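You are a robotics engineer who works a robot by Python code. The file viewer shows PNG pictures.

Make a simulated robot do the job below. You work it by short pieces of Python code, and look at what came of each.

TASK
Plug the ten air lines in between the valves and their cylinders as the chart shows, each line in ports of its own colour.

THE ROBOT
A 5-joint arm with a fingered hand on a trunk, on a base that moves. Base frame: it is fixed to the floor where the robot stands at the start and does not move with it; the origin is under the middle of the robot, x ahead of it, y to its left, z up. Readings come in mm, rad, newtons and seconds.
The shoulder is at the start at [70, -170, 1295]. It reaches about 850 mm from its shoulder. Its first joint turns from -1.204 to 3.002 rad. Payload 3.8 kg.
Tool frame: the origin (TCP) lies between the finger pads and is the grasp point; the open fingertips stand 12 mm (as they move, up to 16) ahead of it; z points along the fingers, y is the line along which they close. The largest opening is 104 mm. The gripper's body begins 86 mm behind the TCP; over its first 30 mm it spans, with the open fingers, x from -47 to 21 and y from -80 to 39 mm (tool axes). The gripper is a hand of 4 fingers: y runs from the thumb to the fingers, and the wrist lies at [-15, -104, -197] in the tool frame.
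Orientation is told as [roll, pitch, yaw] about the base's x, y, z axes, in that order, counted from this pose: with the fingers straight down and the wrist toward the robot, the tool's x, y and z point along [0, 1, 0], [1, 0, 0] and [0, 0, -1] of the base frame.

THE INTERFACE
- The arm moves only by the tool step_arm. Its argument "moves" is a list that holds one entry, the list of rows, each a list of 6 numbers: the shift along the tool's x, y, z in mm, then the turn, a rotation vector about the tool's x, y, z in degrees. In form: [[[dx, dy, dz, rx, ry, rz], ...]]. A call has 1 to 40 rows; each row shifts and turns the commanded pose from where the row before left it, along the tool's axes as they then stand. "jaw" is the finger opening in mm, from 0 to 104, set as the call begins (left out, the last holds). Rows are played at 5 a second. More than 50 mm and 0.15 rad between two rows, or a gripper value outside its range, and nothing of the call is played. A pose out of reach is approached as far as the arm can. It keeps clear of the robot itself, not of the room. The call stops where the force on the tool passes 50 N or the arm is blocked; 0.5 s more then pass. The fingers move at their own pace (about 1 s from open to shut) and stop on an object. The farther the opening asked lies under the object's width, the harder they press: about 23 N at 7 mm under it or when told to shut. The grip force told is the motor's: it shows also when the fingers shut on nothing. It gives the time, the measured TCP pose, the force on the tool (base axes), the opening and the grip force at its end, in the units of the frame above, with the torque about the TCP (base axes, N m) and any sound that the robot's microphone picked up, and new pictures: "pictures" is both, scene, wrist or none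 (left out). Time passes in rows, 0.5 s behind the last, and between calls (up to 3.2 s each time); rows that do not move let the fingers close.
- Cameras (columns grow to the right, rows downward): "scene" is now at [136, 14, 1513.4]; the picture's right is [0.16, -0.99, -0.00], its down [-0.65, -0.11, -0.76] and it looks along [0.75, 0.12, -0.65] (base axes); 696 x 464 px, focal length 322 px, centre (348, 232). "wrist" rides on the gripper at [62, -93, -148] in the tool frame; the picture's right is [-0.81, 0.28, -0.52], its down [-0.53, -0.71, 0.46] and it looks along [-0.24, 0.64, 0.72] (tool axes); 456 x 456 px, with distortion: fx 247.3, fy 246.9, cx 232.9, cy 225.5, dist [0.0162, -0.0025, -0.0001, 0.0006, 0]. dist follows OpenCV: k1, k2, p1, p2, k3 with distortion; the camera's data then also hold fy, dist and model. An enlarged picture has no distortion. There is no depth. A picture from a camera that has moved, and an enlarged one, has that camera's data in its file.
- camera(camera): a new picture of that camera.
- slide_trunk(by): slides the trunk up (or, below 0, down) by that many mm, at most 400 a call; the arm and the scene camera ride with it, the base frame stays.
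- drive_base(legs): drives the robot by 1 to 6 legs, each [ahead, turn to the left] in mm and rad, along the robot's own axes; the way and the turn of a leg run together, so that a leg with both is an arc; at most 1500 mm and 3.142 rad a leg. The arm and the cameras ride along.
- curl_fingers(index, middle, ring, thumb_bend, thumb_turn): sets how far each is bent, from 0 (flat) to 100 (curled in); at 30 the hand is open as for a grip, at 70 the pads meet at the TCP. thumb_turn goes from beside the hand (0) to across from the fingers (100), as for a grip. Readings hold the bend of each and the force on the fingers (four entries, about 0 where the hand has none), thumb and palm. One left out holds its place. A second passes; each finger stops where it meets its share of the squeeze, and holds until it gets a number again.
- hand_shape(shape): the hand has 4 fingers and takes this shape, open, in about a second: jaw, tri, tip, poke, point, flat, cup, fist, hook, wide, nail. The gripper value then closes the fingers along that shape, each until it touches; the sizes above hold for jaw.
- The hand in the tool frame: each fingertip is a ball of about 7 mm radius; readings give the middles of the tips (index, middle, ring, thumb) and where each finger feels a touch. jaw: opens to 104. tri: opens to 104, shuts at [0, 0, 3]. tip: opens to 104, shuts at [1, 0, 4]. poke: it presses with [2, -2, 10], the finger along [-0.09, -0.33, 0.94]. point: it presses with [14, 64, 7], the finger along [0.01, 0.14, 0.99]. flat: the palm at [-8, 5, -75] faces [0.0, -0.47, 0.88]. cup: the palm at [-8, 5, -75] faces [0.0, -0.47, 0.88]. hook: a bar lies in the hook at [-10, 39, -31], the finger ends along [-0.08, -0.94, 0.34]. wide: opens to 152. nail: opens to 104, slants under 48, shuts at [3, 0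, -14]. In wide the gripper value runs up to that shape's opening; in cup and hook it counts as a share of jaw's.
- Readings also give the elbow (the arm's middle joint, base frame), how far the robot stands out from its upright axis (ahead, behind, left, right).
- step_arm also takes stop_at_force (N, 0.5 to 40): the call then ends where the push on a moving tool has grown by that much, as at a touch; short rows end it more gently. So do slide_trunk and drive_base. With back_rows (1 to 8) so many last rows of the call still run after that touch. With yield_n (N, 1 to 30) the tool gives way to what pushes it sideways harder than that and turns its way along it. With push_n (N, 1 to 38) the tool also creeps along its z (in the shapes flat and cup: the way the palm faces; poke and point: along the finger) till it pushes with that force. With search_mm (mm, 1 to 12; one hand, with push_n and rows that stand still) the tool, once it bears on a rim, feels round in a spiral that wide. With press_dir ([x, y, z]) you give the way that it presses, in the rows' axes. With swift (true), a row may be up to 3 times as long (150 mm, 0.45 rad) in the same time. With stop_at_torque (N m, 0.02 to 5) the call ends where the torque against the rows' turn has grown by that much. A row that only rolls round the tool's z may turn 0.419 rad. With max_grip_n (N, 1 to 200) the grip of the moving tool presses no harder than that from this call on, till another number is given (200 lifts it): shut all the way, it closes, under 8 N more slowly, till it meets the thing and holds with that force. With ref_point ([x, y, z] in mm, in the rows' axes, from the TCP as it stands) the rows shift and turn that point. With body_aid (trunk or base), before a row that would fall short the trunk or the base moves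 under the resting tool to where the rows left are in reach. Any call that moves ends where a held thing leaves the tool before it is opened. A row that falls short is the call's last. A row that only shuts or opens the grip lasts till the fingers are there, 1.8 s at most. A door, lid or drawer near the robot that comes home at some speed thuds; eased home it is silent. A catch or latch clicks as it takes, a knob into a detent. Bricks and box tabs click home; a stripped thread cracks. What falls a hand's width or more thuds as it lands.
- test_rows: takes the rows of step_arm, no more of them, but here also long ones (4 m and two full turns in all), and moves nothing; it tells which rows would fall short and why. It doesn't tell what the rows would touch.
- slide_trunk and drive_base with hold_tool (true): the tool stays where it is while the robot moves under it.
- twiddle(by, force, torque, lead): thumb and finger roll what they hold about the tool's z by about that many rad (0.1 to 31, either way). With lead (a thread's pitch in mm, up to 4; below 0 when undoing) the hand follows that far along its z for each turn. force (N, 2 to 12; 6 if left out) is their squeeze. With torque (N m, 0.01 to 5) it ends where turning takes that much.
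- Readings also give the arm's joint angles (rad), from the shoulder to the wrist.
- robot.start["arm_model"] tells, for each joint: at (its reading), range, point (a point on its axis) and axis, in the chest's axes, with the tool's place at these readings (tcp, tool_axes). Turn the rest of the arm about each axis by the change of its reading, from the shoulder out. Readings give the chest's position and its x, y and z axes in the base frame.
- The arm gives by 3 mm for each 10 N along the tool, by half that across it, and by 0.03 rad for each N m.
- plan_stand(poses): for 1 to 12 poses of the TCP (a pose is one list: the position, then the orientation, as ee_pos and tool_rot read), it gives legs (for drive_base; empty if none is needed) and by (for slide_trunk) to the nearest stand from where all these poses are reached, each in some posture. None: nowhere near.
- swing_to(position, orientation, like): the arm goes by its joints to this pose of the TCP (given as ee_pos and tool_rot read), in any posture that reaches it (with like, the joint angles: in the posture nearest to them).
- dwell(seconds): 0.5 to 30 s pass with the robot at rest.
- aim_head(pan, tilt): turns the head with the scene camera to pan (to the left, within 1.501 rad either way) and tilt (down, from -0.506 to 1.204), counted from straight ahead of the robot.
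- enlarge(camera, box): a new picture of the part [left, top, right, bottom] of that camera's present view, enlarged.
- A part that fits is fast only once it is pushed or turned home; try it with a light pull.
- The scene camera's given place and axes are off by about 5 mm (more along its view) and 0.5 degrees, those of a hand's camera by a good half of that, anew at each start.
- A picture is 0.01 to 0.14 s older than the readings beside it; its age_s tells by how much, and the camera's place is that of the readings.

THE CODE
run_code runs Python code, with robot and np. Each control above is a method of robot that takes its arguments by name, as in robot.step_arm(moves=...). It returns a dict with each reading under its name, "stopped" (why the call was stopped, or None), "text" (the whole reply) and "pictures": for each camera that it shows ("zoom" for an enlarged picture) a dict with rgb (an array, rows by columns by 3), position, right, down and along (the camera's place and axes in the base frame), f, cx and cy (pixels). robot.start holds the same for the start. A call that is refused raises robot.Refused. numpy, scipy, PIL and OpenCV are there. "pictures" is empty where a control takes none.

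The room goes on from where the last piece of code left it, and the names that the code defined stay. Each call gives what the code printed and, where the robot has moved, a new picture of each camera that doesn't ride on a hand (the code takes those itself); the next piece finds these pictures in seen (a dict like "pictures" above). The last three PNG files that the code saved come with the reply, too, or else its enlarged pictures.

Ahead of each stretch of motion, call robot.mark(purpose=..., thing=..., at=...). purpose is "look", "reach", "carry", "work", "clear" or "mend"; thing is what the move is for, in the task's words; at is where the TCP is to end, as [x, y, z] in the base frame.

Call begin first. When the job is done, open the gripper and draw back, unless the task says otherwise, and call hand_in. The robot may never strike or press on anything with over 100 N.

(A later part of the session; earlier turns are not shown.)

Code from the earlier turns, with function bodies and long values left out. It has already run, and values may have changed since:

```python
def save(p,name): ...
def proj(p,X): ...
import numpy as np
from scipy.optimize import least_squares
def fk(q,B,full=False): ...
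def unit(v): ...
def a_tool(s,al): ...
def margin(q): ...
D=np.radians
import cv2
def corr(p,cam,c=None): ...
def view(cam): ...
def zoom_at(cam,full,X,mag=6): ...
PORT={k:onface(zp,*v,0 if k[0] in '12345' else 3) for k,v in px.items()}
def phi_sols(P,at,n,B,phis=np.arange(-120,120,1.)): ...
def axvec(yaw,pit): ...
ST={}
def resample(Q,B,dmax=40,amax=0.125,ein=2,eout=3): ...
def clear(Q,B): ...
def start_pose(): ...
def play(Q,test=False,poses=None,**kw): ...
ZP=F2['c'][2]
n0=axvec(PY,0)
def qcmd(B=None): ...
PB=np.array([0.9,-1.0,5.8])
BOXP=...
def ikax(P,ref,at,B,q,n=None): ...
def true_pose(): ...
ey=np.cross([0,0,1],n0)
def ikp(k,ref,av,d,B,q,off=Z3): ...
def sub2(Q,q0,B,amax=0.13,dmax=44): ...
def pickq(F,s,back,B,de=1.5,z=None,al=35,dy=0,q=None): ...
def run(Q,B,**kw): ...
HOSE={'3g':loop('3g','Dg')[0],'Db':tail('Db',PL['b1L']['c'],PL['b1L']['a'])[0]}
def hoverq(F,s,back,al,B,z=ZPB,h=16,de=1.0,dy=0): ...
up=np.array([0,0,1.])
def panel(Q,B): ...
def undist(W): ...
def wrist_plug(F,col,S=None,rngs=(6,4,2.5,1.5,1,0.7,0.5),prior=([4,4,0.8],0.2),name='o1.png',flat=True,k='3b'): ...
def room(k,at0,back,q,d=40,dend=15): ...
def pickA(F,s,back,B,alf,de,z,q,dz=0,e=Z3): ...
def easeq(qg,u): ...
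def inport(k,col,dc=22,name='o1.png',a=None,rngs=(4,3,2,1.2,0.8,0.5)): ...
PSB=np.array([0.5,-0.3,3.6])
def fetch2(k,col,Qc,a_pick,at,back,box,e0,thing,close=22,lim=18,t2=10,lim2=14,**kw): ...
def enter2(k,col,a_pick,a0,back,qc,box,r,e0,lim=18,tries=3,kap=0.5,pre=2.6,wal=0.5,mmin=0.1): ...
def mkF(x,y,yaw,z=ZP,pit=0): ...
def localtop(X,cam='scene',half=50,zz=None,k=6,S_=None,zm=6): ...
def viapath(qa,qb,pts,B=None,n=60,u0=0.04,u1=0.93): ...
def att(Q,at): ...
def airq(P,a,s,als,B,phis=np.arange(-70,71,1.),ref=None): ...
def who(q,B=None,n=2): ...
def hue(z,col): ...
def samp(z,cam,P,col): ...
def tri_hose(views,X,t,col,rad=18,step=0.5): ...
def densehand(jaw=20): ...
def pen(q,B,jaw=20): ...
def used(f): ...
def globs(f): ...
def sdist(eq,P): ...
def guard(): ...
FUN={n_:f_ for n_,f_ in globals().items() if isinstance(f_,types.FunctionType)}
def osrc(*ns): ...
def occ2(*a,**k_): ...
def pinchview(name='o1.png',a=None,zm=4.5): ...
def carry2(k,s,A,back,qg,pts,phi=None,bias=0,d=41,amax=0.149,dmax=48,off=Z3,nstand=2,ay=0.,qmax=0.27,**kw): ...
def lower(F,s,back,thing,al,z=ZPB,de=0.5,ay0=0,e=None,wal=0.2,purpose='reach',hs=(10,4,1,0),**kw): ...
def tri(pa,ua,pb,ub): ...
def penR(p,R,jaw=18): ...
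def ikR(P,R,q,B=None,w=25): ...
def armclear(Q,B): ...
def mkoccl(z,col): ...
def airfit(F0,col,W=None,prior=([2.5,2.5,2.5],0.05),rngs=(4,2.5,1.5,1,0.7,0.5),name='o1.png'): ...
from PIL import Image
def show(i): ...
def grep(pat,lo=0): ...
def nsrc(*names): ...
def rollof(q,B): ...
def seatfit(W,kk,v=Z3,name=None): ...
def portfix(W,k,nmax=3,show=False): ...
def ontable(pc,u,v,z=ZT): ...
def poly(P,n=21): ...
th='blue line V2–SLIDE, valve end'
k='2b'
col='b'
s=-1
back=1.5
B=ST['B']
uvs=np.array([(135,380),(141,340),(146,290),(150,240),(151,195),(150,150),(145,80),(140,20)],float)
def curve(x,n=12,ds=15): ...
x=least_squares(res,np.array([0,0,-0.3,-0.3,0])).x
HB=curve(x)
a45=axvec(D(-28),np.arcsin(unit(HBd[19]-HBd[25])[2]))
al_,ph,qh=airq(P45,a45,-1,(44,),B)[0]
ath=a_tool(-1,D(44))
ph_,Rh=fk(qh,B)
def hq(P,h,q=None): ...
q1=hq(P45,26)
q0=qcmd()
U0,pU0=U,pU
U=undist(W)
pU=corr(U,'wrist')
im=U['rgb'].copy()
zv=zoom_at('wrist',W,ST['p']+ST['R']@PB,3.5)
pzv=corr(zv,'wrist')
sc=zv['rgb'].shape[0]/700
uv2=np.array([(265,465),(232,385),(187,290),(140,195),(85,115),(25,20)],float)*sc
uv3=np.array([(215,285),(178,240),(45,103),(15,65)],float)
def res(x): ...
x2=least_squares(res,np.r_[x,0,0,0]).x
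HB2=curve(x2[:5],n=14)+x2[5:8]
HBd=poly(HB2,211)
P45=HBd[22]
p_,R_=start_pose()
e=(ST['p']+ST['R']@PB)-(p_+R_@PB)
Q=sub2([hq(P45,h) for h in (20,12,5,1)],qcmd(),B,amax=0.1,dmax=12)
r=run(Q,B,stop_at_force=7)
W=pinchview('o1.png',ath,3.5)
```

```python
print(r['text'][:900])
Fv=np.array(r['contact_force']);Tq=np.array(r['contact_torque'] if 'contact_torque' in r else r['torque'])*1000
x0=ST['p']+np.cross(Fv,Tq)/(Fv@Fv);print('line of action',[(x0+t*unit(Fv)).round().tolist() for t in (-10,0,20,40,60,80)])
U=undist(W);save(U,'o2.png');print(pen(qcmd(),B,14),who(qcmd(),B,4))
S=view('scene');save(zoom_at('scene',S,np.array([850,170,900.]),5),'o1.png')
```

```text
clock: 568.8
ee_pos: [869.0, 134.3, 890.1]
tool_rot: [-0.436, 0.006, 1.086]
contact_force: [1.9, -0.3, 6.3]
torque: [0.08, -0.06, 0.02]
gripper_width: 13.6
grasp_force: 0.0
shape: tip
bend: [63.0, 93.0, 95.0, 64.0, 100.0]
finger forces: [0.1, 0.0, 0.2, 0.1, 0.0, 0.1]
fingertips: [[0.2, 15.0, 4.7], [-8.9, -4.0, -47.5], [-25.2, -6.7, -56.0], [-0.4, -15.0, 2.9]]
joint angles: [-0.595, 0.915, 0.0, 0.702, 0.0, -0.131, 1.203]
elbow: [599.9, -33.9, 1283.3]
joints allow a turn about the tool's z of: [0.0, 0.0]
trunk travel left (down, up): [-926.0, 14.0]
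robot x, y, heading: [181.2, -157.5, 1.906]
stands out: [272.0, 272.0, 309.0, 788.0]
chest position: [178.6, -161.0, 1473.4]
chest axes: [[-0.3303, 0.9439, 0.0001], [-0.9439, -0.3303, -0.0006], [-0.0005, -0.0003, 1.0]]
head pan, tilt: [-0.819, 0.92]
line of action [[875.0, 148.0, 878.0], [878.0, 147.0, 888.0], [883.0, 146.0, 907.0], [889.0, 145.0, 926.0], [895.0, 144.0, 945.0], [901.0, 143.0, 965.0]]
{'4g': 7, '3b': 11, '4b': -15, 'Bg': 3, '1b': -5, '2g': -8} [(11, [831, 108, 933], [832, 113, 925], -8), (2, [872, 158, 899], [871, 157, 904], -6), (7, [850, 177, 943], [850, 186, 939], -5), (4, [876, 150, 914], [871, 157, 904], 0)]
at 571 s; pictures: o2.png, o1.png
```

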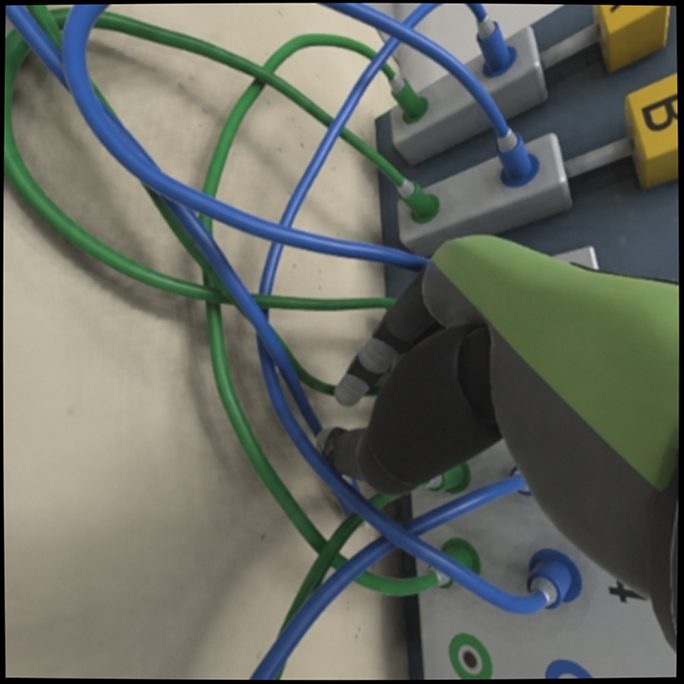

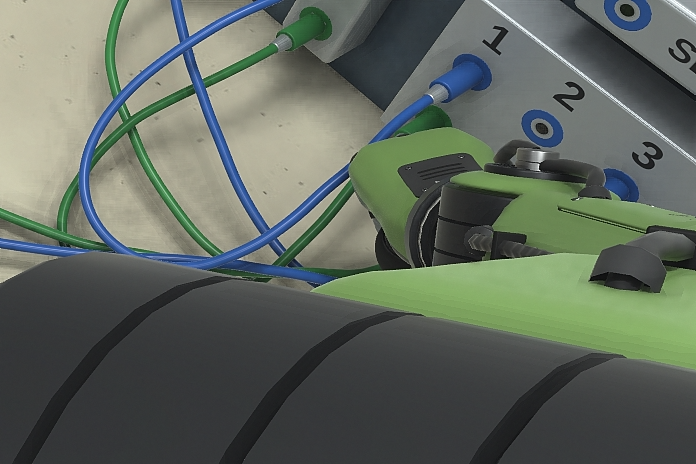

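```python
P35=HBd[12];sd=unit(np.cross(up,a45));e=np.array([0.8,1.9,-0.3])
Q=sub2([hq(P45,12),hq((P45+P35)/2-2*sd,22),hq(P35-3*sd,22),hq(P35-3*sd,14),hq(P35-1.5*sd,7),hq(P35,2)],qcmd(),B,amax=0.1,dmax=13);print([pen(q,B,12) for q in Q[-3:]])
robot.mark(purpose='mend',thing='fallen blue plug of line V2–SLIDE: reach for its hose',at=fk(Q[-1],B)[0].round().tolist())
r=run(Q,B,jaw=11);W=pinchview('o1.png',ath,3.5);print((ST['p']+ST['R']@PB).round(1),r['finger forces'],r['torque']);save(undist(W),'o2.png')
```

```text
[{'3g': 9, '4g': 10, '3b': 4, '4b': -12, '1b': 1, '2g': -5}, {'3g': 7, '4g': 8, '3b': 3, '4b': -14, 'Bg': 11, '1b': 0, '2g': -9}, {'3g': 6, '4g': 6, '3b': 2, '4b': -16, 'Bg': 10, '1b': 0, '2g': -10}]
  t 572.8 F [-0.3  1.8  4.7] w 11.0 g 0.0 stop None heard None
[877.3 128.2 881.4] [0.1, 0.0, 0.0, 0.0, 0.0, 0.0] [0.04, -0.03, 0.01]
at 573 s; pictures: scene, o1.png, o2.png
```

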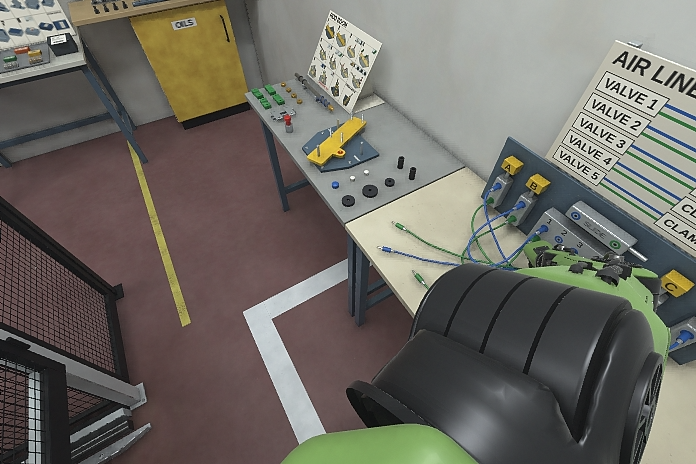

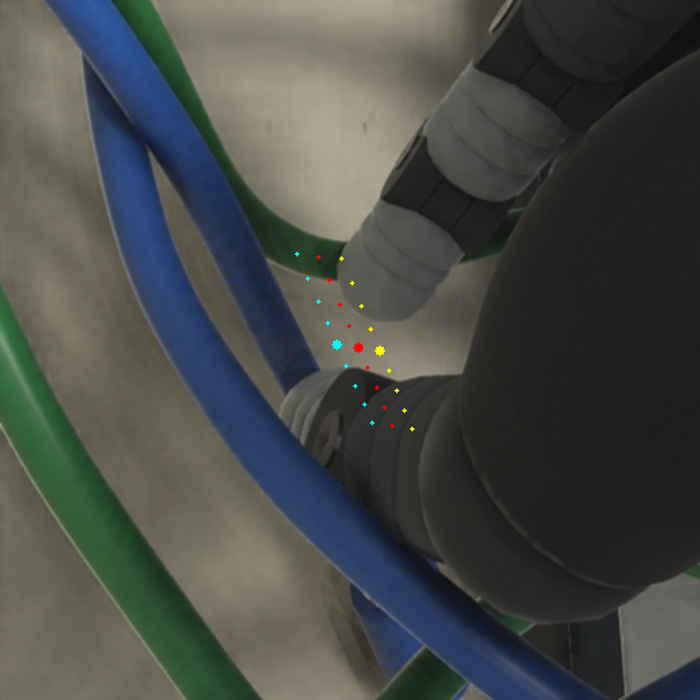

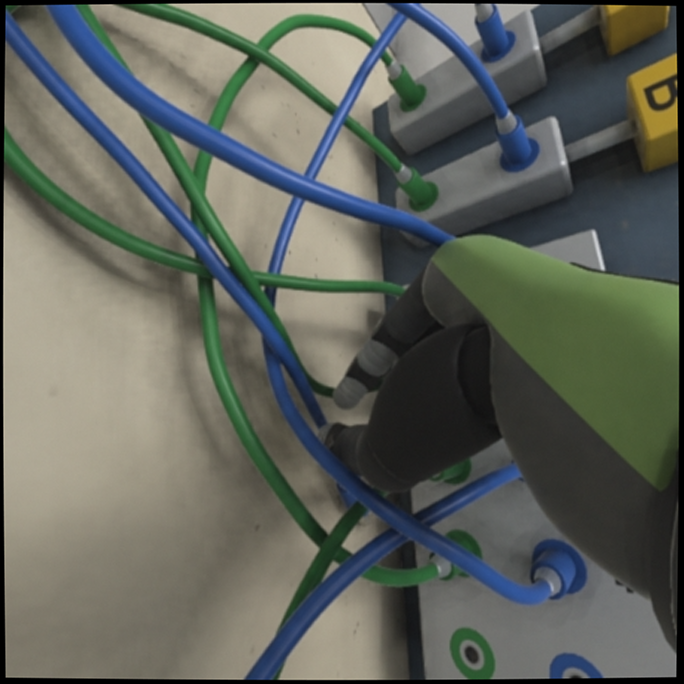

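```python
Q=sub2([hq(P35,10),hq(P35,24),hq(P35-2*sd,38),hq(P35-4*sd,44)],qcmd(),B,amax=0.1,dmax=16)
r=run(Q,B);W=pinchview('o1.png',ath,3.0);print((ST['p']+ST['R']@PB).round(1),r['finger forces'],r['torque'])
U=undist(W);pU=corr(U,'wrist');im=U['rgb'].copy()
for kk,P in [('2g',HOSE['2g']),('xb',HB2)]:
    for u in proj(pU,P): cv2.circle(im,(int(u[0]),int(u[1])),2,(255,0,0) if kk[1]=='g' else (255,160,0),-1)
Image.fromarray(im).save('o2.png')
```

```text
t 575.3 F [ 0.1  0.2 -0.2] w 11.2 g 0.2 stop None heard None
[858.8 132.7 916.3] [0.1, 0.0, 0.0, 0.0, 0.2, 0.0] [-0.01, -0.02, -0.02]
at 575 s; pictures: scene, o1.png, o2.png
```

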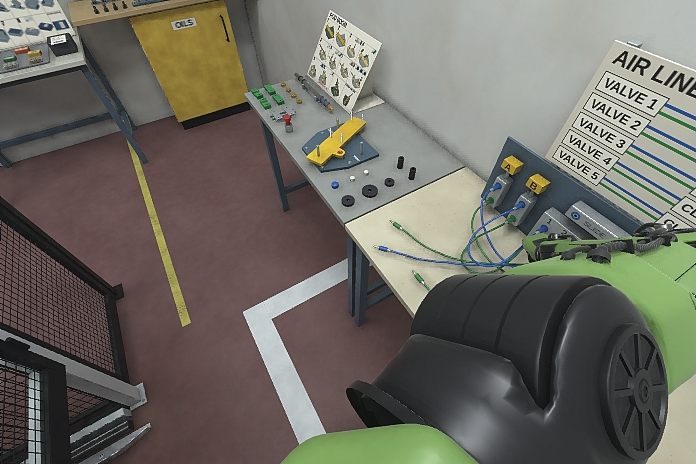

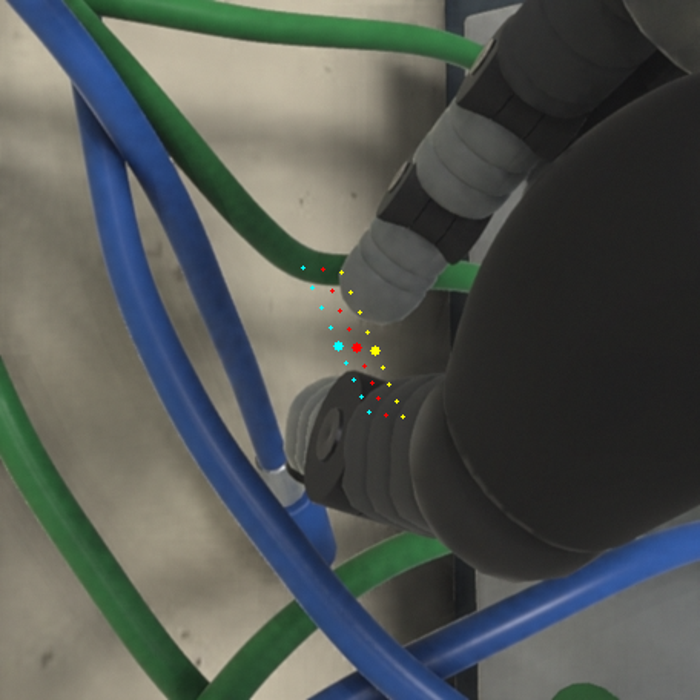

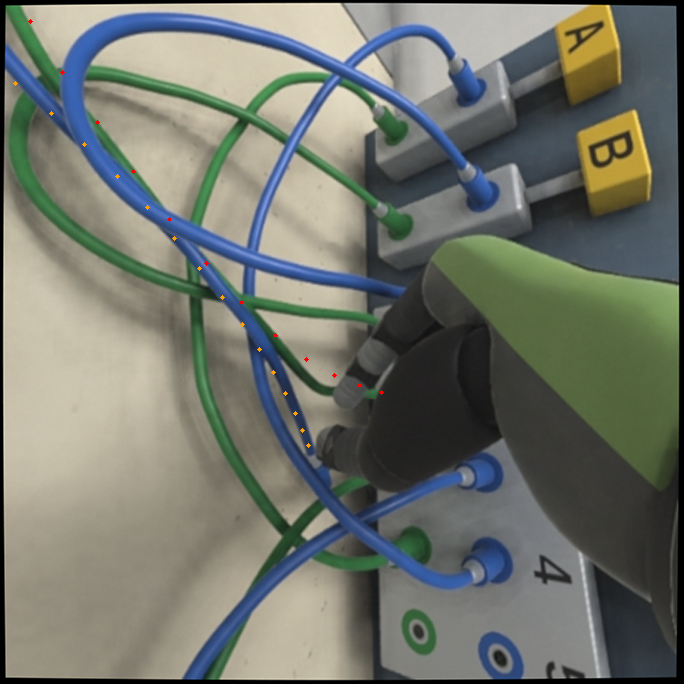

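```python
def pq(P): return ikax(np.array(P,float)-e,PB,ath,B,qh,a45)
Q=sub2([pq(P) for P in ((867,126,915),(873,121.5,906),(875,121.5,895),(876.5,123,886),(877.5,125,879))],qcmd(),B,amax=0.1,dmax=13);print([pen(q,B,11) for q in Q])
robot.mark(purpose='mend',thing='fallen blue plug of line V2–SLIDE: reach for its hose',at=fk(Q[-1],B)[0].round().tolist())
r=run(Q,B,stop_at_force=6);W=pinchview('o1.png',ath,3.5);print((ST['p']+ST['R']@PB).round(1),r['finger forces'],r['torque']);save(undist(W),'o2.png')
```

```text
[{'3b': 8, '4b': 0, '1b': 9}, {'3g': 5, '3b': 1, '4b': -6, '1b': 11, '2g': 9}, {'3g': 3, '4g': 11, '3b': 0, '4b': -11, '1b': 8, '2g': 1}, {'3g': 3, '4g': 7, '3b': 0, '4b': -15, '1b': 5, '2g': -6}, {'3g': 4, '4g': 5, '3b': 0, '4b': -15, '1b': 2, '2g': -11}]
  t 577.8 F [ 0.4 -0.1  4.2] w 11.3 g 0.0 stop None heard None
[876.7 125.1 878.4] [0.0, 0.0, 0.1, 0.0, 0.0, 0.0] [0.06, -0.01, -0.02]
at 578 s; pictures: scene, o1.png, o2.png
```

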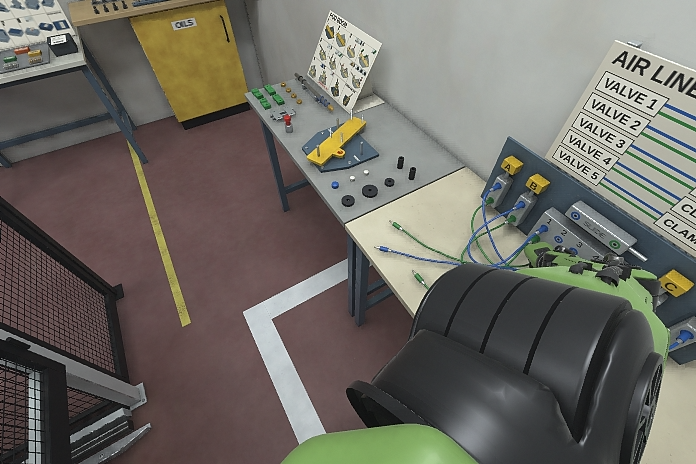

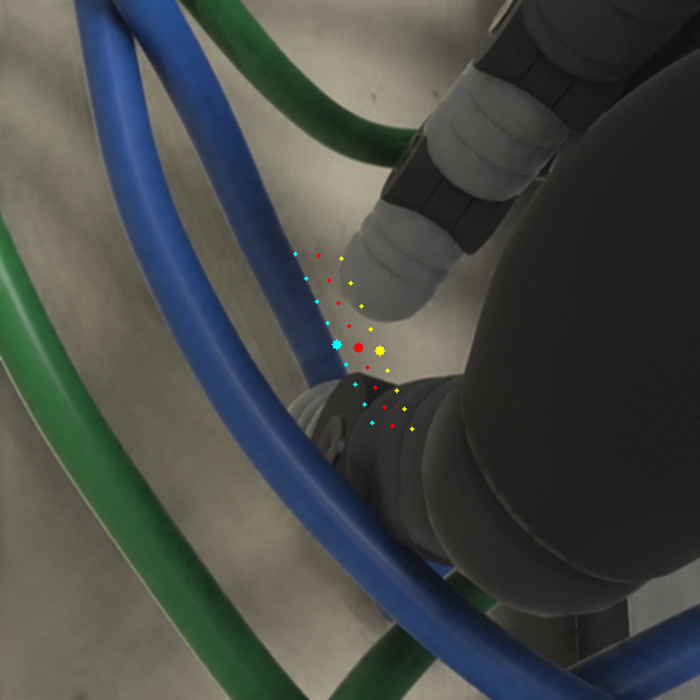

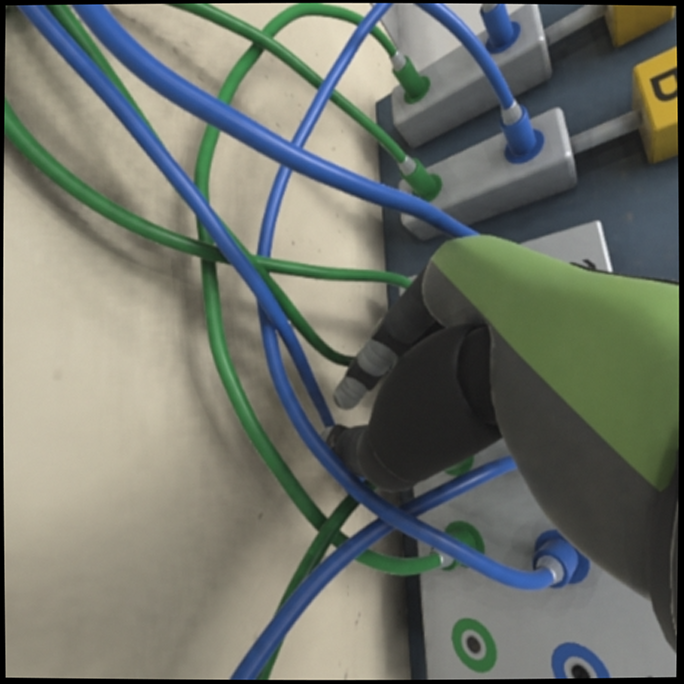

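```python
Pn=np.array([877.5,125,879])+9*Rh[:,2]+1.5*sd-2*a45
Q=sub2([pq(Pn)],qcmd(),B,amax=0.1,dmax=6)
r=run(Q,B,stop_at_force=6);W=pinchview('o1.png',ath,3.5);print((ST['p']+ST['R']@PB).round(1),r['finger forces'],r['torque'])
```

```text
t 578.8 F [ 0.  -0.1  6.2] w 12.0 g 0.1 stop None heard None
[880.8 125.  873.8] [0.0, 0.0, 0.0, 0.1, 0.0, 0.0] [0.12, 0.02, 0.01]
at 579 s; pictures: scene, o1.png
```

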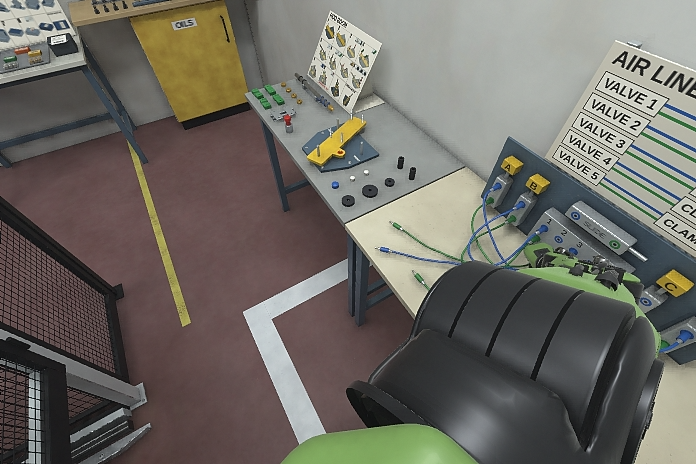

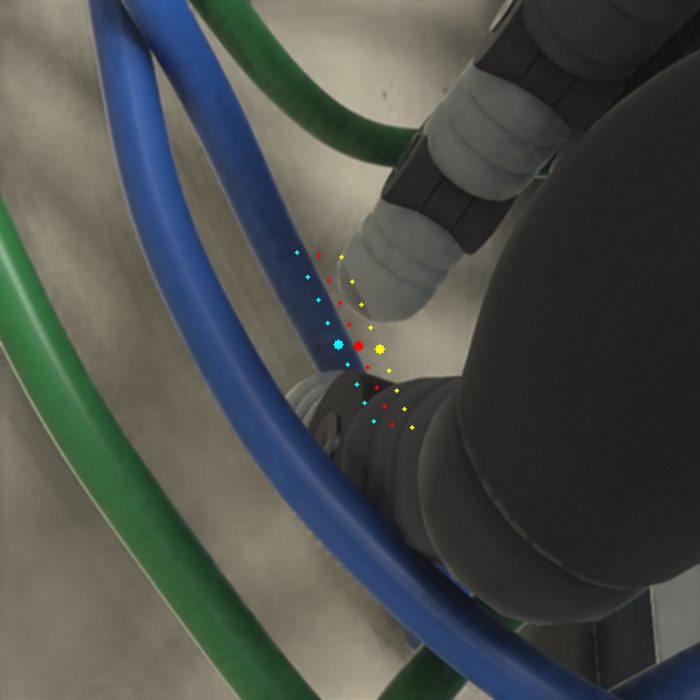

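```python
Pn=Pn+7*Rh[:,2]-2*a45
Q=sub2([pq(Pn)],qcmd(),B,amax=0.1,dmax=7.5)
r=run(Q,B,stop_at_force=6);W=pinchview('o1.png',ath,3.5);print((ST['p']+ST['R']@PB).round(1),r['finger forces'],r['torque'])
```

```text
t 580.2 F [-0.4 -0.5  6.3] w 10.1 g 0.1 stop None heard None
[881.3 126.5 867. ] [0.0, 0.0, 0.0, 0.1, 0.0, 0.0] [0.06, 0.06, 0.02]
at 580 s; pictures: scene, o1.png
```

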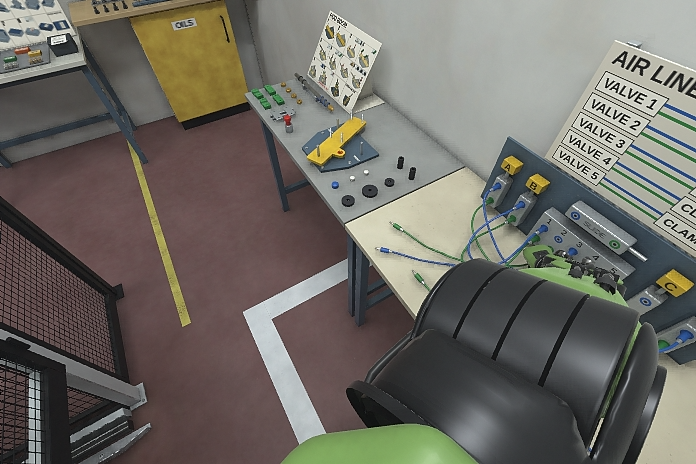

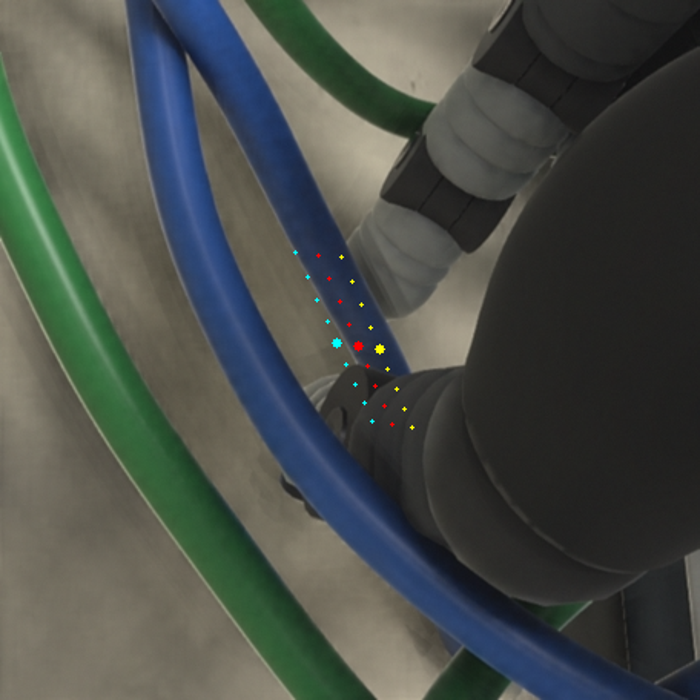

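```python
q0=qcmd()
def yq(P,yw,pit,q): return ikax(np.array(P,float)-e,PB,ath,B,q,axvec(D(yw),D(pit)))
Qs=[];q=q0
for P,yw,pit in (((875,130,873),-27,-21),((866,135,884),-24,-20),((857,139,898),-20,-18),((848,142,918),-16,-15),((838,140,942),-16,-13),((826,132,960),-20,-12)):
    q=yq(P,yw,pit,q);Qs.append(q)
Q=np.r_[[q0]*3,sub2(Qs,q0,B,amax=0.12,dmax=30)];print([pen(q,B,6) for q in Qs],[round(margin(q),2) for q in Qs],play(Q,test=True))
robot.mark(purpose='mend',thing='draw the fallen blue plug out from among the hoses',at=fk(Q[-1],B)[0].round().tolist())
r=run(Q,B,jaw=0,max_grip_n=16);W=true_pose();print((ST['p']+ST['R']@PB).round(1),r['finger forces'],r['torque']);save(undist(W),'o2.png')
```

```text
[{'3g': 9, '4g': 4, '3b': 3, '4b': -15, 'Bg': 7, '1b': 0, '2g': -6}, {'4g': 10, '4b': -12, 'Bg': 2, '1b': -6, '2g': -9}, {'4b': -5, 'Bg': 4, '1b': -8, '2g': -3}, {'4b': 3, '1b': -2, '2g': 8}, {}, {}] [np.float64(0.47), np.float64(0.54), np.float64(0.43), np.float64(0.29), np.float64(0.1), np.float64(0.01)] every row is in reach

  t 584.7 F [0.3 0.3 0.2] w 0.0 g 16.4 stop None heard None
[825.8 131.4 960.5] [0.1, 0.0, 0.0, 0.0, 0.0, 0.0] [0.0, 0.0, 0.01]
at 585 s; pictures: scene, o2.png
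```

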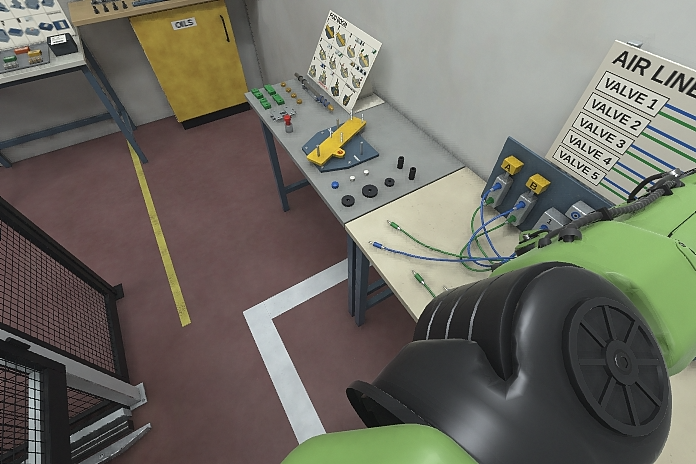

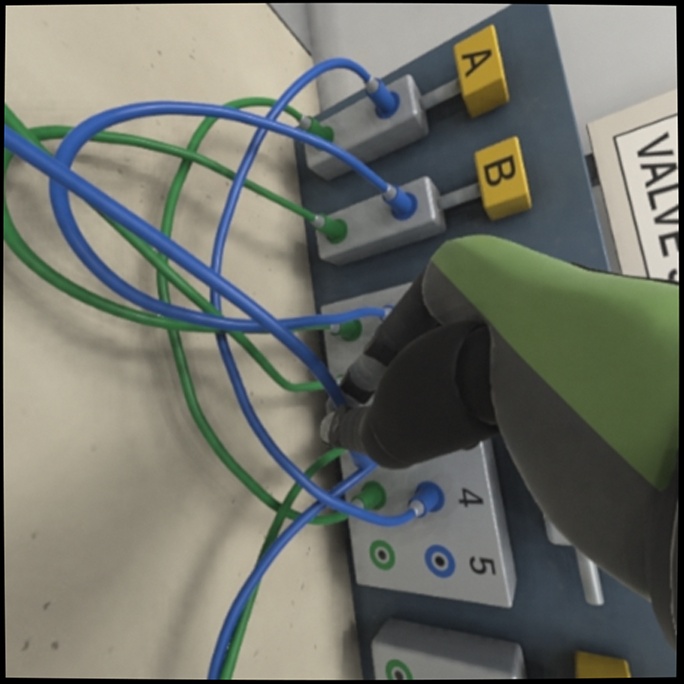

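```python
pinchview('o1.png',ath,3.0);print(r['fingertips'],r.get('touch'),qcmd().round(2))
q0=qcmd();ql=None
for yw in (-62,-66,-70):
    Pl=np.array([738,25,857.])-30*axvec(D(yw),0)
    o_=pickq(mkF(Pl[0],Pl[1],yw),-1,0,B,0.5,857.5,42);print(yw,Pl.round(),o_,[pen(x[1],B,20) for x in o_])
```

```text
[[2.2, 6.2, 4.4], [-9.2, -3.2, -59.0], [-24.9, -3.5, -65.5], [0.7, -6.0, 3.2]] None [-1.13  1.23  1.39 -0.74  1.88]
-62 [724.  51. 857.] [(np.float64(37.1), array([-0.62 ,  0.725,  1.282, -1.223,  1.454]))] [{}]
-66 [726.  52. 857.] [(np.float64(42.2), array([-0.514,  0.7  ,  1.184, -1.313,  1.375]))] [{}]
-70 [728.  53. 857.] [(np.float64(45.9), array([-0.42 ,  0.683,  1.077, -1.37 ,  1.321]))] [{}]
at 585 s; pictures: o1.png
```

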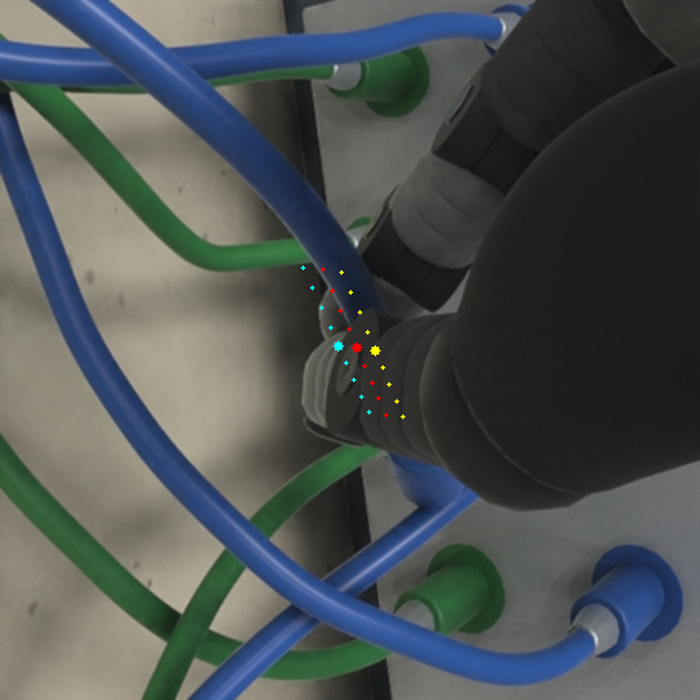

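```python
e=np.array([0.3,1.8,0.3]);ql=pickq(mkF(727-e[0],50-e[1],-68),-1,0,B,0.5,857.0,42)[0][1]
Q=sub2(resample(viapath(q0,ql,[(790,98,955),(745,60,912),(729,49,872)],u0=0.02,u1=0.85),B,amax=0.12,dmax=35,ein=2,eout=3),q0,B,amax=0.148,dmax=49)
print([pen(q,B,6) for q in Q],clear(Q,B)[0].round(),play(Q,test=True))
robot.mark(purpose='mend',thing='lay the fallen blue plug on the open table',at=fk(Q[-1],B)[0].round().tolist())
r=run(Q,B);W=true_pose();print((ST['p']+ST['R']@PB).round(1),r['finger forces'],r['torque']);save(undist(W),'o2.png')
```

```text
[{}, {}, {}, {}, {}, {}, {}, {}, {}, {}] [100.  99.  95.  85.  71.  56.  37.  21.   6.  -1.] every row is in reach

  t 587.2 F [0.  0.2 0.9] w 0.0 g 8.4 stop None heard None
[727.9  49.  856.4] [0.8, 0.0, 0.0, 0.1, 0.0, 0.0] [-0.01, 0.01, -0.02]
at 587 s; pictures: scene, o2.png
```

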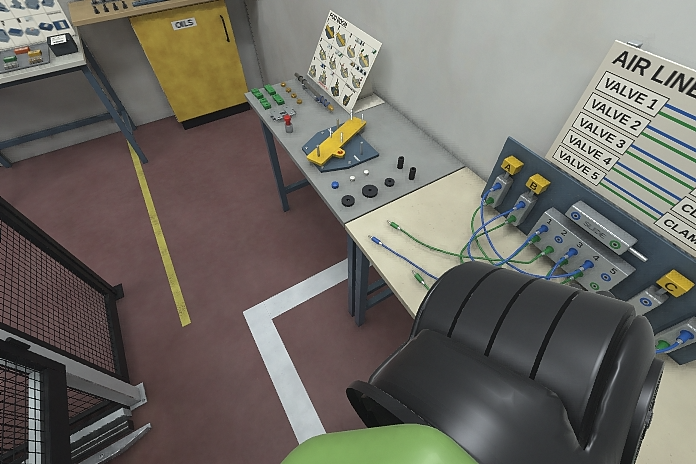

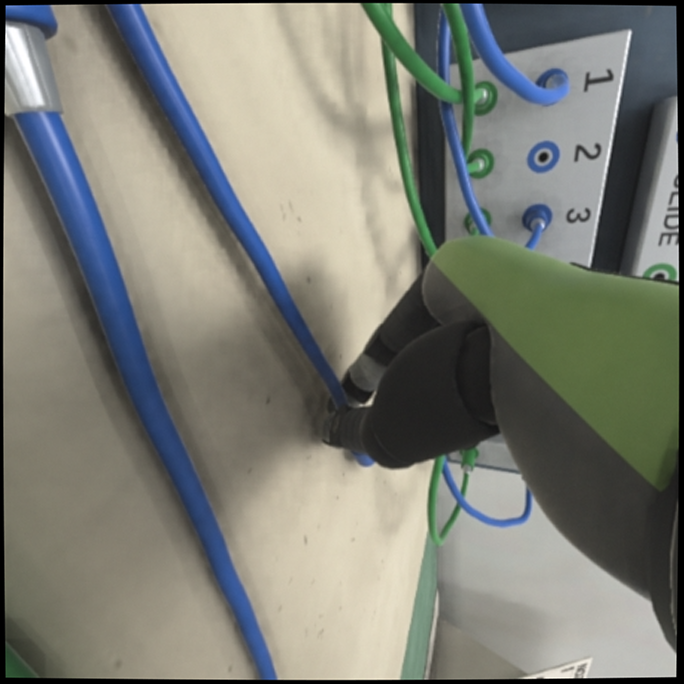

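```python
F0=mkF(739,22,-67);q0=qcmd();qh_,A_=hoverq(F0,-1,1.5,42,B,z=854.5,de=0.5,h=15)
Q=np.r_[[easeq(q0,0.8)]*3,sub2([easeq(q0,7),easeq(q0+(qh_-q0)*0.4,9),qh_],q0,B,amax=0.1,dmax=20)]
robot.mark(purpose='reach',thing=th,at=fk(Q[-1],B)[0].round().tolist())
r=run(Q,B,jaw=23);W=true_pose();save(undist(W),'o2.png');pU=corr(undist(W),'wrist')
Image.fromarray(localtop((738,25),cam='wrist',half=50,zz=ZP,k=6,zm=2.2)).save('o1.png')
```

```text
t 589.1 F [-1.  -0.8  0.2] w 24.3 g 0.0 stop None heard None
at 589 s; pictures: scene, o2.png, o1.png
```

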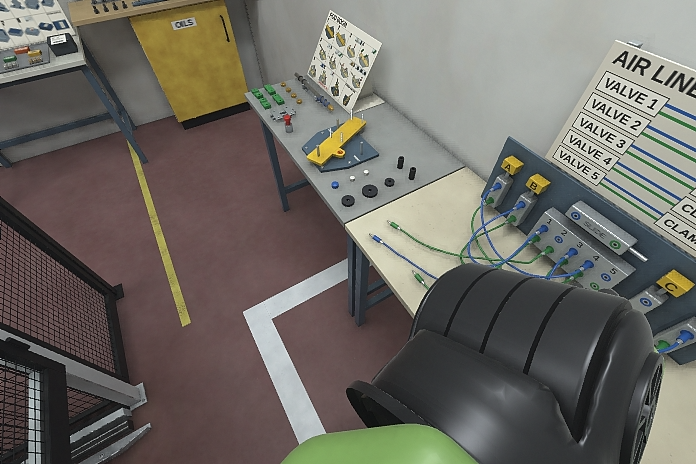

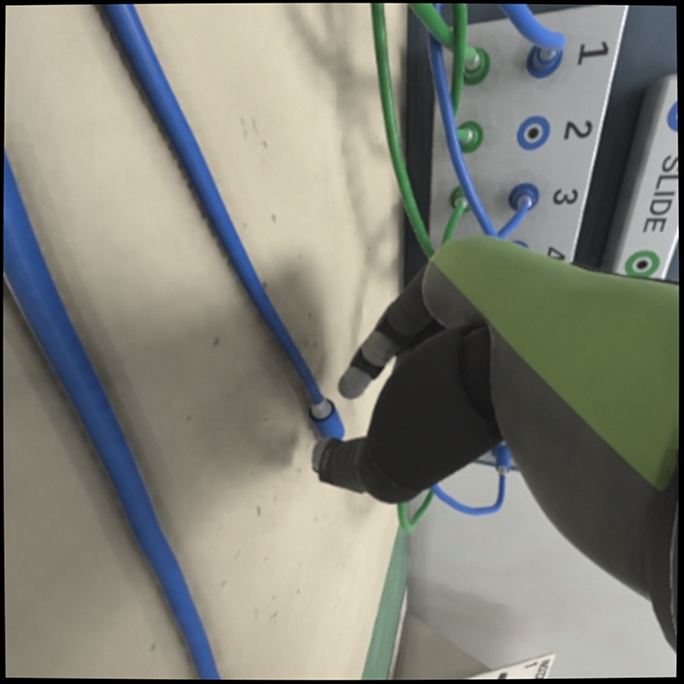

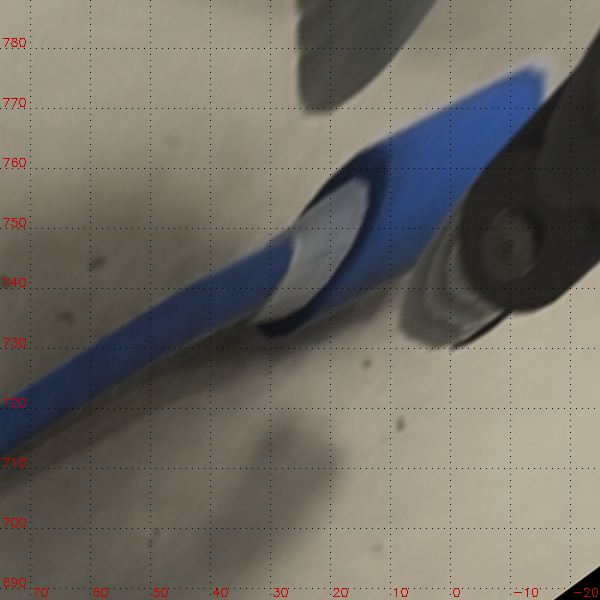

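```python
F0=mkF(752,9,-65)
F=wrist_plug(F0,'b',k='2b');e=F['e']
B=ST['B'];print([(alf,)+tuple(np.round(pickA(F,-1,1.5,B,alf,0.5,854.5,qcmd(),e=e)[1:3],1).tolist()) for alf in (37,40,43,46,49)])
for al in (34,38,42,46): print(al,[(x[0],round(margin(x[1]),2)) for x in phi_sols(PORT[k]-45*n0,a_tool(-1,D(al)),n0,B)])
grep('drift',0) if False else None
```

```text
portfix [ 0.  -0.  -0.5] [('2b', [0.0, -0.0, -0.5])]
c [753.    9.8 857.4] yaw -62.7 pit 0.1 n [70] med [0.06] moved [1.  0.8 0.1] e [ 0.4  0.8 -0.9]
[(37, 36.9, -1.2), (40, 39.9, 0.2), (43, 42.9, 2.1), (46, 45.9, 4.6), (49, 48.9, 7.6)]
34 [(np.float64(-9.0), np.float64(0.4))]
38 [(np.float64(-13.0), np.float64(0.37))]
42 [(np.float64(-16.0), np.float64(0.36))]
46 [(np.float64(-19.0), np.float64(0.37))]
at 589 s; pictures: w.png, o1.png
```

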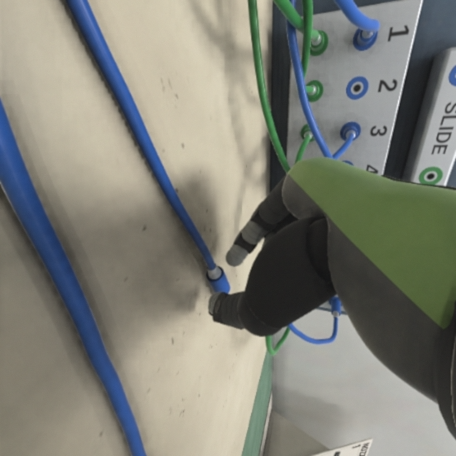

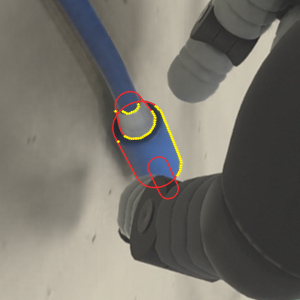

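```python
import io,contextlib
buf=io.StringIO()
with contextlib.redirect_stdout(buf): nsrc('enter2')
t_=buf.getvalue().replace("wal=0.5,mmin=0.1)","wal=0.5,mmin=0.1,wy=0.35)").replace("dyy=np.clip(a[1]-av0[1],-0.12,0.12)","dyy=wy*np.clip(a[1]-av0[1],-0.12,0.12)")
t_=t_.replace("(min(dep2,G['dep'])>2.6 and lat2<2.4)","(min(dep2,G['dep'])>2.6 and lat2<2.4)").replace("(G['dep']>1.6 and lat<(2.6 if G['dep']<2.6 else 3.4))","(G['dep']>1.6 and lat<(2.6 if G['dep']<2.6 else 3.4) and not (G['dep']<2.6 and Fa>3.5 and lat>1.8))")
exec(t_);FUN['enter2']=enter2
qg,A=lower(F,s,back,th,44,z=854.7,e=e*[1,1.5,0.3],de=0.5,ay0=0,wal=3,jaw=19)
F2=wrist_plug(F,'b',k='2b',rngs=(3,2,1.5,1,0.7,0.5));sd=np.cross([0,0,1],F2['a']);print(((ST['p']+ST['R']@PB-F2['c'])@np.c_[F2['a'],sd,up]).round(1))
```

```text
t 590.3 F [-0.8 -0.9  5.3] w 18.9 g 0.1 stop None heard None
tip centres above table [7.1 8.2] F [-0.8 -0.9  5.3] [4.6, 0.0, 0.0, 0.1, 0.5, 0.1]
alpha 43.9 flat 44 ay 3.0 tips (along, side) [(-0.8, 13.7), (-3.4, -18.9)] touch [[2.9, 17.9, 12.4], None, None, [2.3, -21.4, 11.4]] [0.0, 14.5, 3.8] [0.0, -18.2, 2.6]
   portfix [ 0.3 -1.9  0. ] [('2b', [0.3, -2.0, 0.0])]
c [750.3  10.5 857.4] yaw -63.0 pit 0.0 n [66] med [0.04] moved [-2.7  0.8 -0. ] e [-1.1  1.7  0.4]
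[-0.8  0.9 -2. ]
at 590 s; pictures: scene, w.png, o1.png
```

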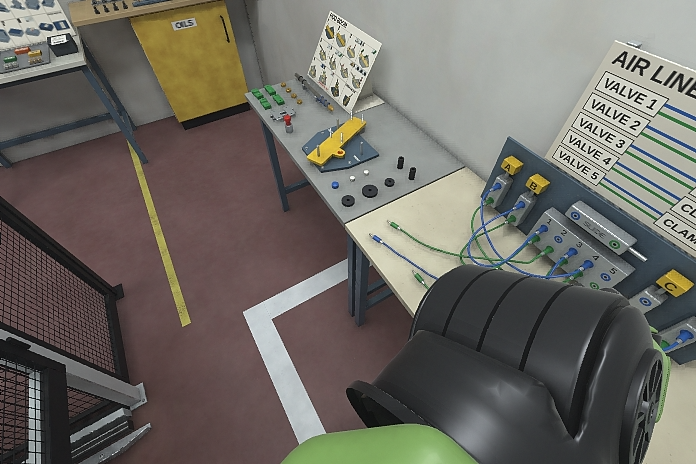

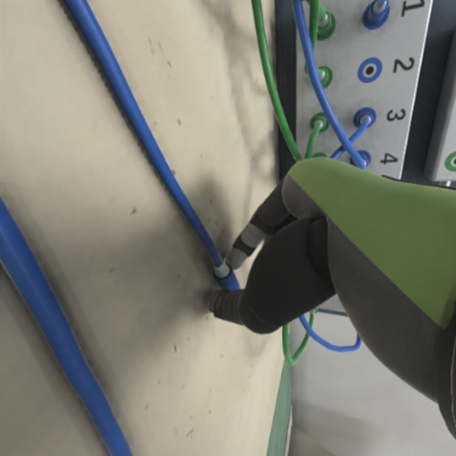

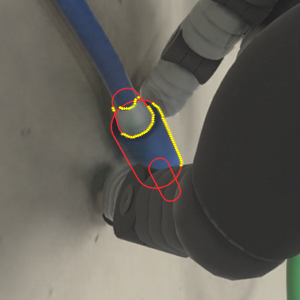

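```python
e=np.array([-0.6,1.9,0.1]);back=1.0
Qc,at=carry2(k,s,A,back,qg,[(765,35,912),(815,100,962),(868,143,966)],phi=-14,bias=-4,ay=0.02,off=-e,u0=0,u1=0.92,nstand=2)
print([pen(q,B,12) for q in Qc[2:]]);room(k,at,back,Qc[-1])
```

```text
phi -16.0 q [-0.81  1.09  0.82 -0.02  0.8 ] of [-16.0]
rows 12 
 table [6, 23, 45, 64, 81, 94, 104, 106, 105, 101, 96, 93] 
 panel [174, 175, 173, 166, 153, 137, 117, 95, 78, 59, 42, 33] 
 hand [28, 31, 26, 27, 31, 30, 27, 31, 27, 18, 12, 8] 
 plug [38, 24, 14, 18, 24, 24, 24, 27, 30, 33, 32, 31] 
 pinch [[752, 8, 864], [761, 28, 903], [784, 63, 939], [822, 107, 964], [863, 140, 967], [900, 150, 957]] max dq [0.12 0.1  0.17 0.25 0.15] every row is in reach
[{}, {}, {}, {}, {}, {}, {}, {}, {}, {}, {'1b': 9}, {'1b': 5}]
(0,0) m 0.35/0.46 miss 0.0 panel 7 ob (8, 14) | (10,0) m 0.39/0.52 miss 0.0 panel 7 ob (2, 2) | (-10,0) m 0.44/0.22 miss 0.0 panel 3 ob (13, 25) | (0,6) m 0.36/0.53 miss 0.0 panel 6 ob (5, 16) | (0,-6) m 0.36/0.45 miss 0.0 panel 7 ob (8, 12)
at 590 s; pictures: scene
```

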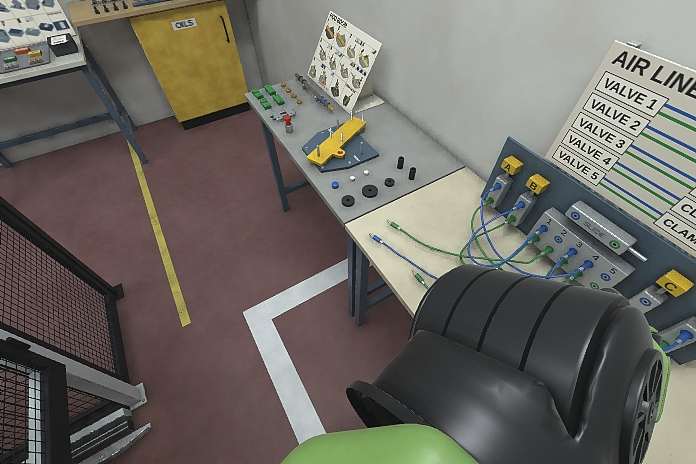

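```python
Qc[:2]=easeq(qg,-0.2)
E=fetch2(k,col,Qc,a_tool(s,D(A)),at,back,BOXP,e,th,wal=0.4)
save(view('wrist'),'w.png')
```

```text
t 593.5 F [-0.1  0.3  0.2] w 8.3 g 10.0 stop None heard None
  look n 75/75 ports 0 tip depth -8.8 off [-4.3 -2.6] dir -2.5 2.3 | alpha 38.1 out -0.7 along 1.2 y 0.0 ay -2
   e [-0.9  0.2 -0.9] drift -5.8 turn 2.1 tilt 3.3 tip now [11.9 -3.8 -1.3] rows 4
  t 595.1 F [-4.7 -0.1  0. ] w 9.7 g 14.6 stop None heard None
  look n 77/78 ports 0 tip depth 2.2 off [-1.4  1.2] dir -4.0 2.9 | alpha 35.9 out 0.1 along 0.2 y 0.2 ay -5
   along the view: depth 4.8 lat 0.4 shift 3.2
   e [-0.9  0.2 -0.9] drift -5.8 turn 2.1 tilt 3.7 tip now [ 0.8 -1.   1.7] rows 4
  t 596.4 F [-4.9 -0.7 -0.6] w 10.0 g 15.2 stop None heard None
  look n 72/74 ports 0 tip depth 3.8 off [-1. -0.] dir -3.6 1.9 | alpha 35.0 out 0.7 along -0.2 y -0.1 ay -5
   along the view: depth 4.6 lat 0.8 shift 1.0
  t 597.5 F [-7.2 -2.7  2.1] w 10.0 g 13.9 stop None heard None
  look n 71/74 ports 0 tip depth 6.2 off [-1.8  0.3] dir -3.0 2.5 | alpha 34.3 out 1.8 along -1.7 y -0.4 ay -5
   pinch [24.2  0.5  2.6] [12.5, 0.0, 0.1, 0.1, 15.5, 0.1] axial 7.4 side(left,up) -2.3 2.1 | moment at hole (left,up) 52 17 | as side force on the tool -0.6 1.7
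at 598 s; pictures: scene, o1.png, w.png
```

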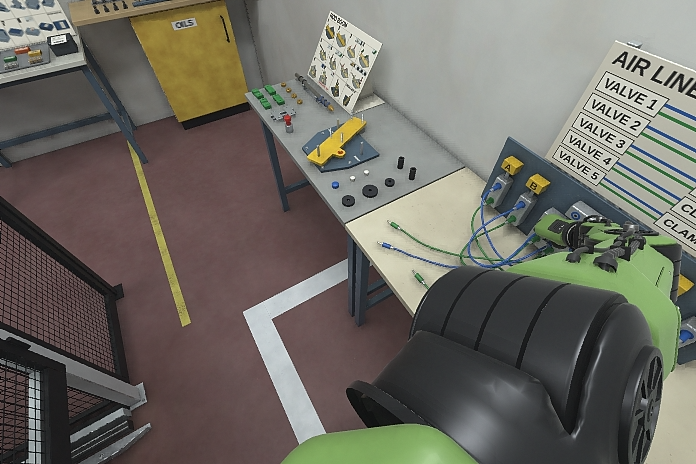

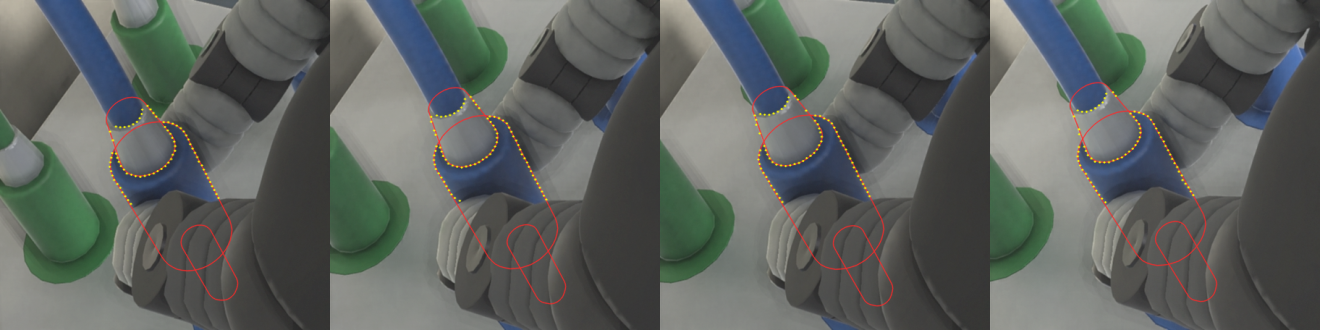

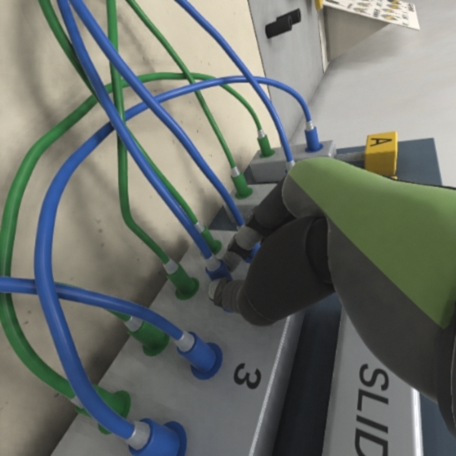

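```python
H=inport(k,col,24,a=E['G']['aw'],rngs=(2,1.5,1.2,0.8,0.5));print(E['av'].round(3),E['o'].round(1),E['bk'])
B=ST['B']
for al in (41,44):
  for ay in (-0.06,0,0.04):
    a_=unit(a_tool(-1,D(al))+[0,ay,0]);q1=ikp(k,PSB,a_,28,B,E['q'],E['o']);q2=ikp(k,PSB,a_,12,B,q1,E['o'])
    print(al,ay,rollof(q1,B),pen(q1,B,20),pen(q2,B,12),panel([q2],B).round(),round(margin(q2),2))
```

```text
n [84] centre [24.2  0.4 -1.6] tip [-6.8 -1.2 -0.5] dir -3.0 2.2 last shift 0.0 pinch [24.2  0.5  2.6] e [-3.1  0.7 -1. ]
[-0.801 -0.026  0.598] [ 0.9 -0.4  1. ] 0.9685851760353706
41 -0.06 -12.6 {'1b': 4, 'pl': 11} {'1b': 10, 'pl': 9} [2.] 0.02
41 0 -12.8 {'1b': 3, 'pl': 9} {'1b': 8, 'pl': 7} [2.] 0.32
41 0.04 -12.6 {'1b': 3, 'pl': 8} {'1b': 7, 'pl': 6} [3.] 0.41
44 -0.06 -15.7 {'1b': 1, 'pl': 11} {'1b': 5, 'pl': 6} [1.] 0.36
44 0 -15.5 {'1b': 0, 'pl': 9} {'1b': 3, 'pl': 4} [2.] 0.46
44 0.04 -15.2 {'1b': 0, 'pl': 8} {'1b': 3, 'pl': 2} [3.] 0.5
at 598 s; pictures: o1.png
```

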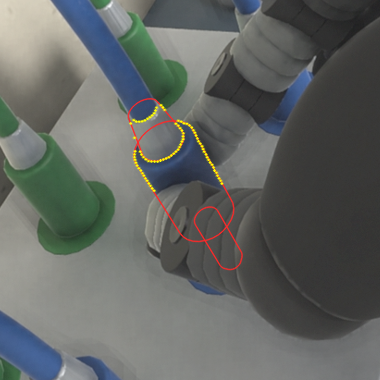

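```python
p,R=fk(E['q'],B);q1=ikax(p+R@PB-2.0*ey+0.6*up+0.8*n0,PB,E['av'],B,E['q']);r=run(np.array([q1]),B,pictures='wrist');E['q']=q1
print(r['finger forces']);H=inport(k,col,23,a=H['a'],rngs=(2,1.5,1.2,0.8,0.5))
```

```text
t 598.2 F [-4.  -0.3  0.8] w 10.0 g 14.2 stop None heard None
[12.8, 0.0, 0.0, 0.0, 13.6, 0.0]
n [83] centre [23.7 -0.7 -0.5] tip [-7.3  0.1  0.1] dir 1.5 1.2 last shift 0.1 pinch [23.4 -0.2  3. ] e [-0.2  3.1 -2.2]
at 598 s; pictures: scene, o1.png
```

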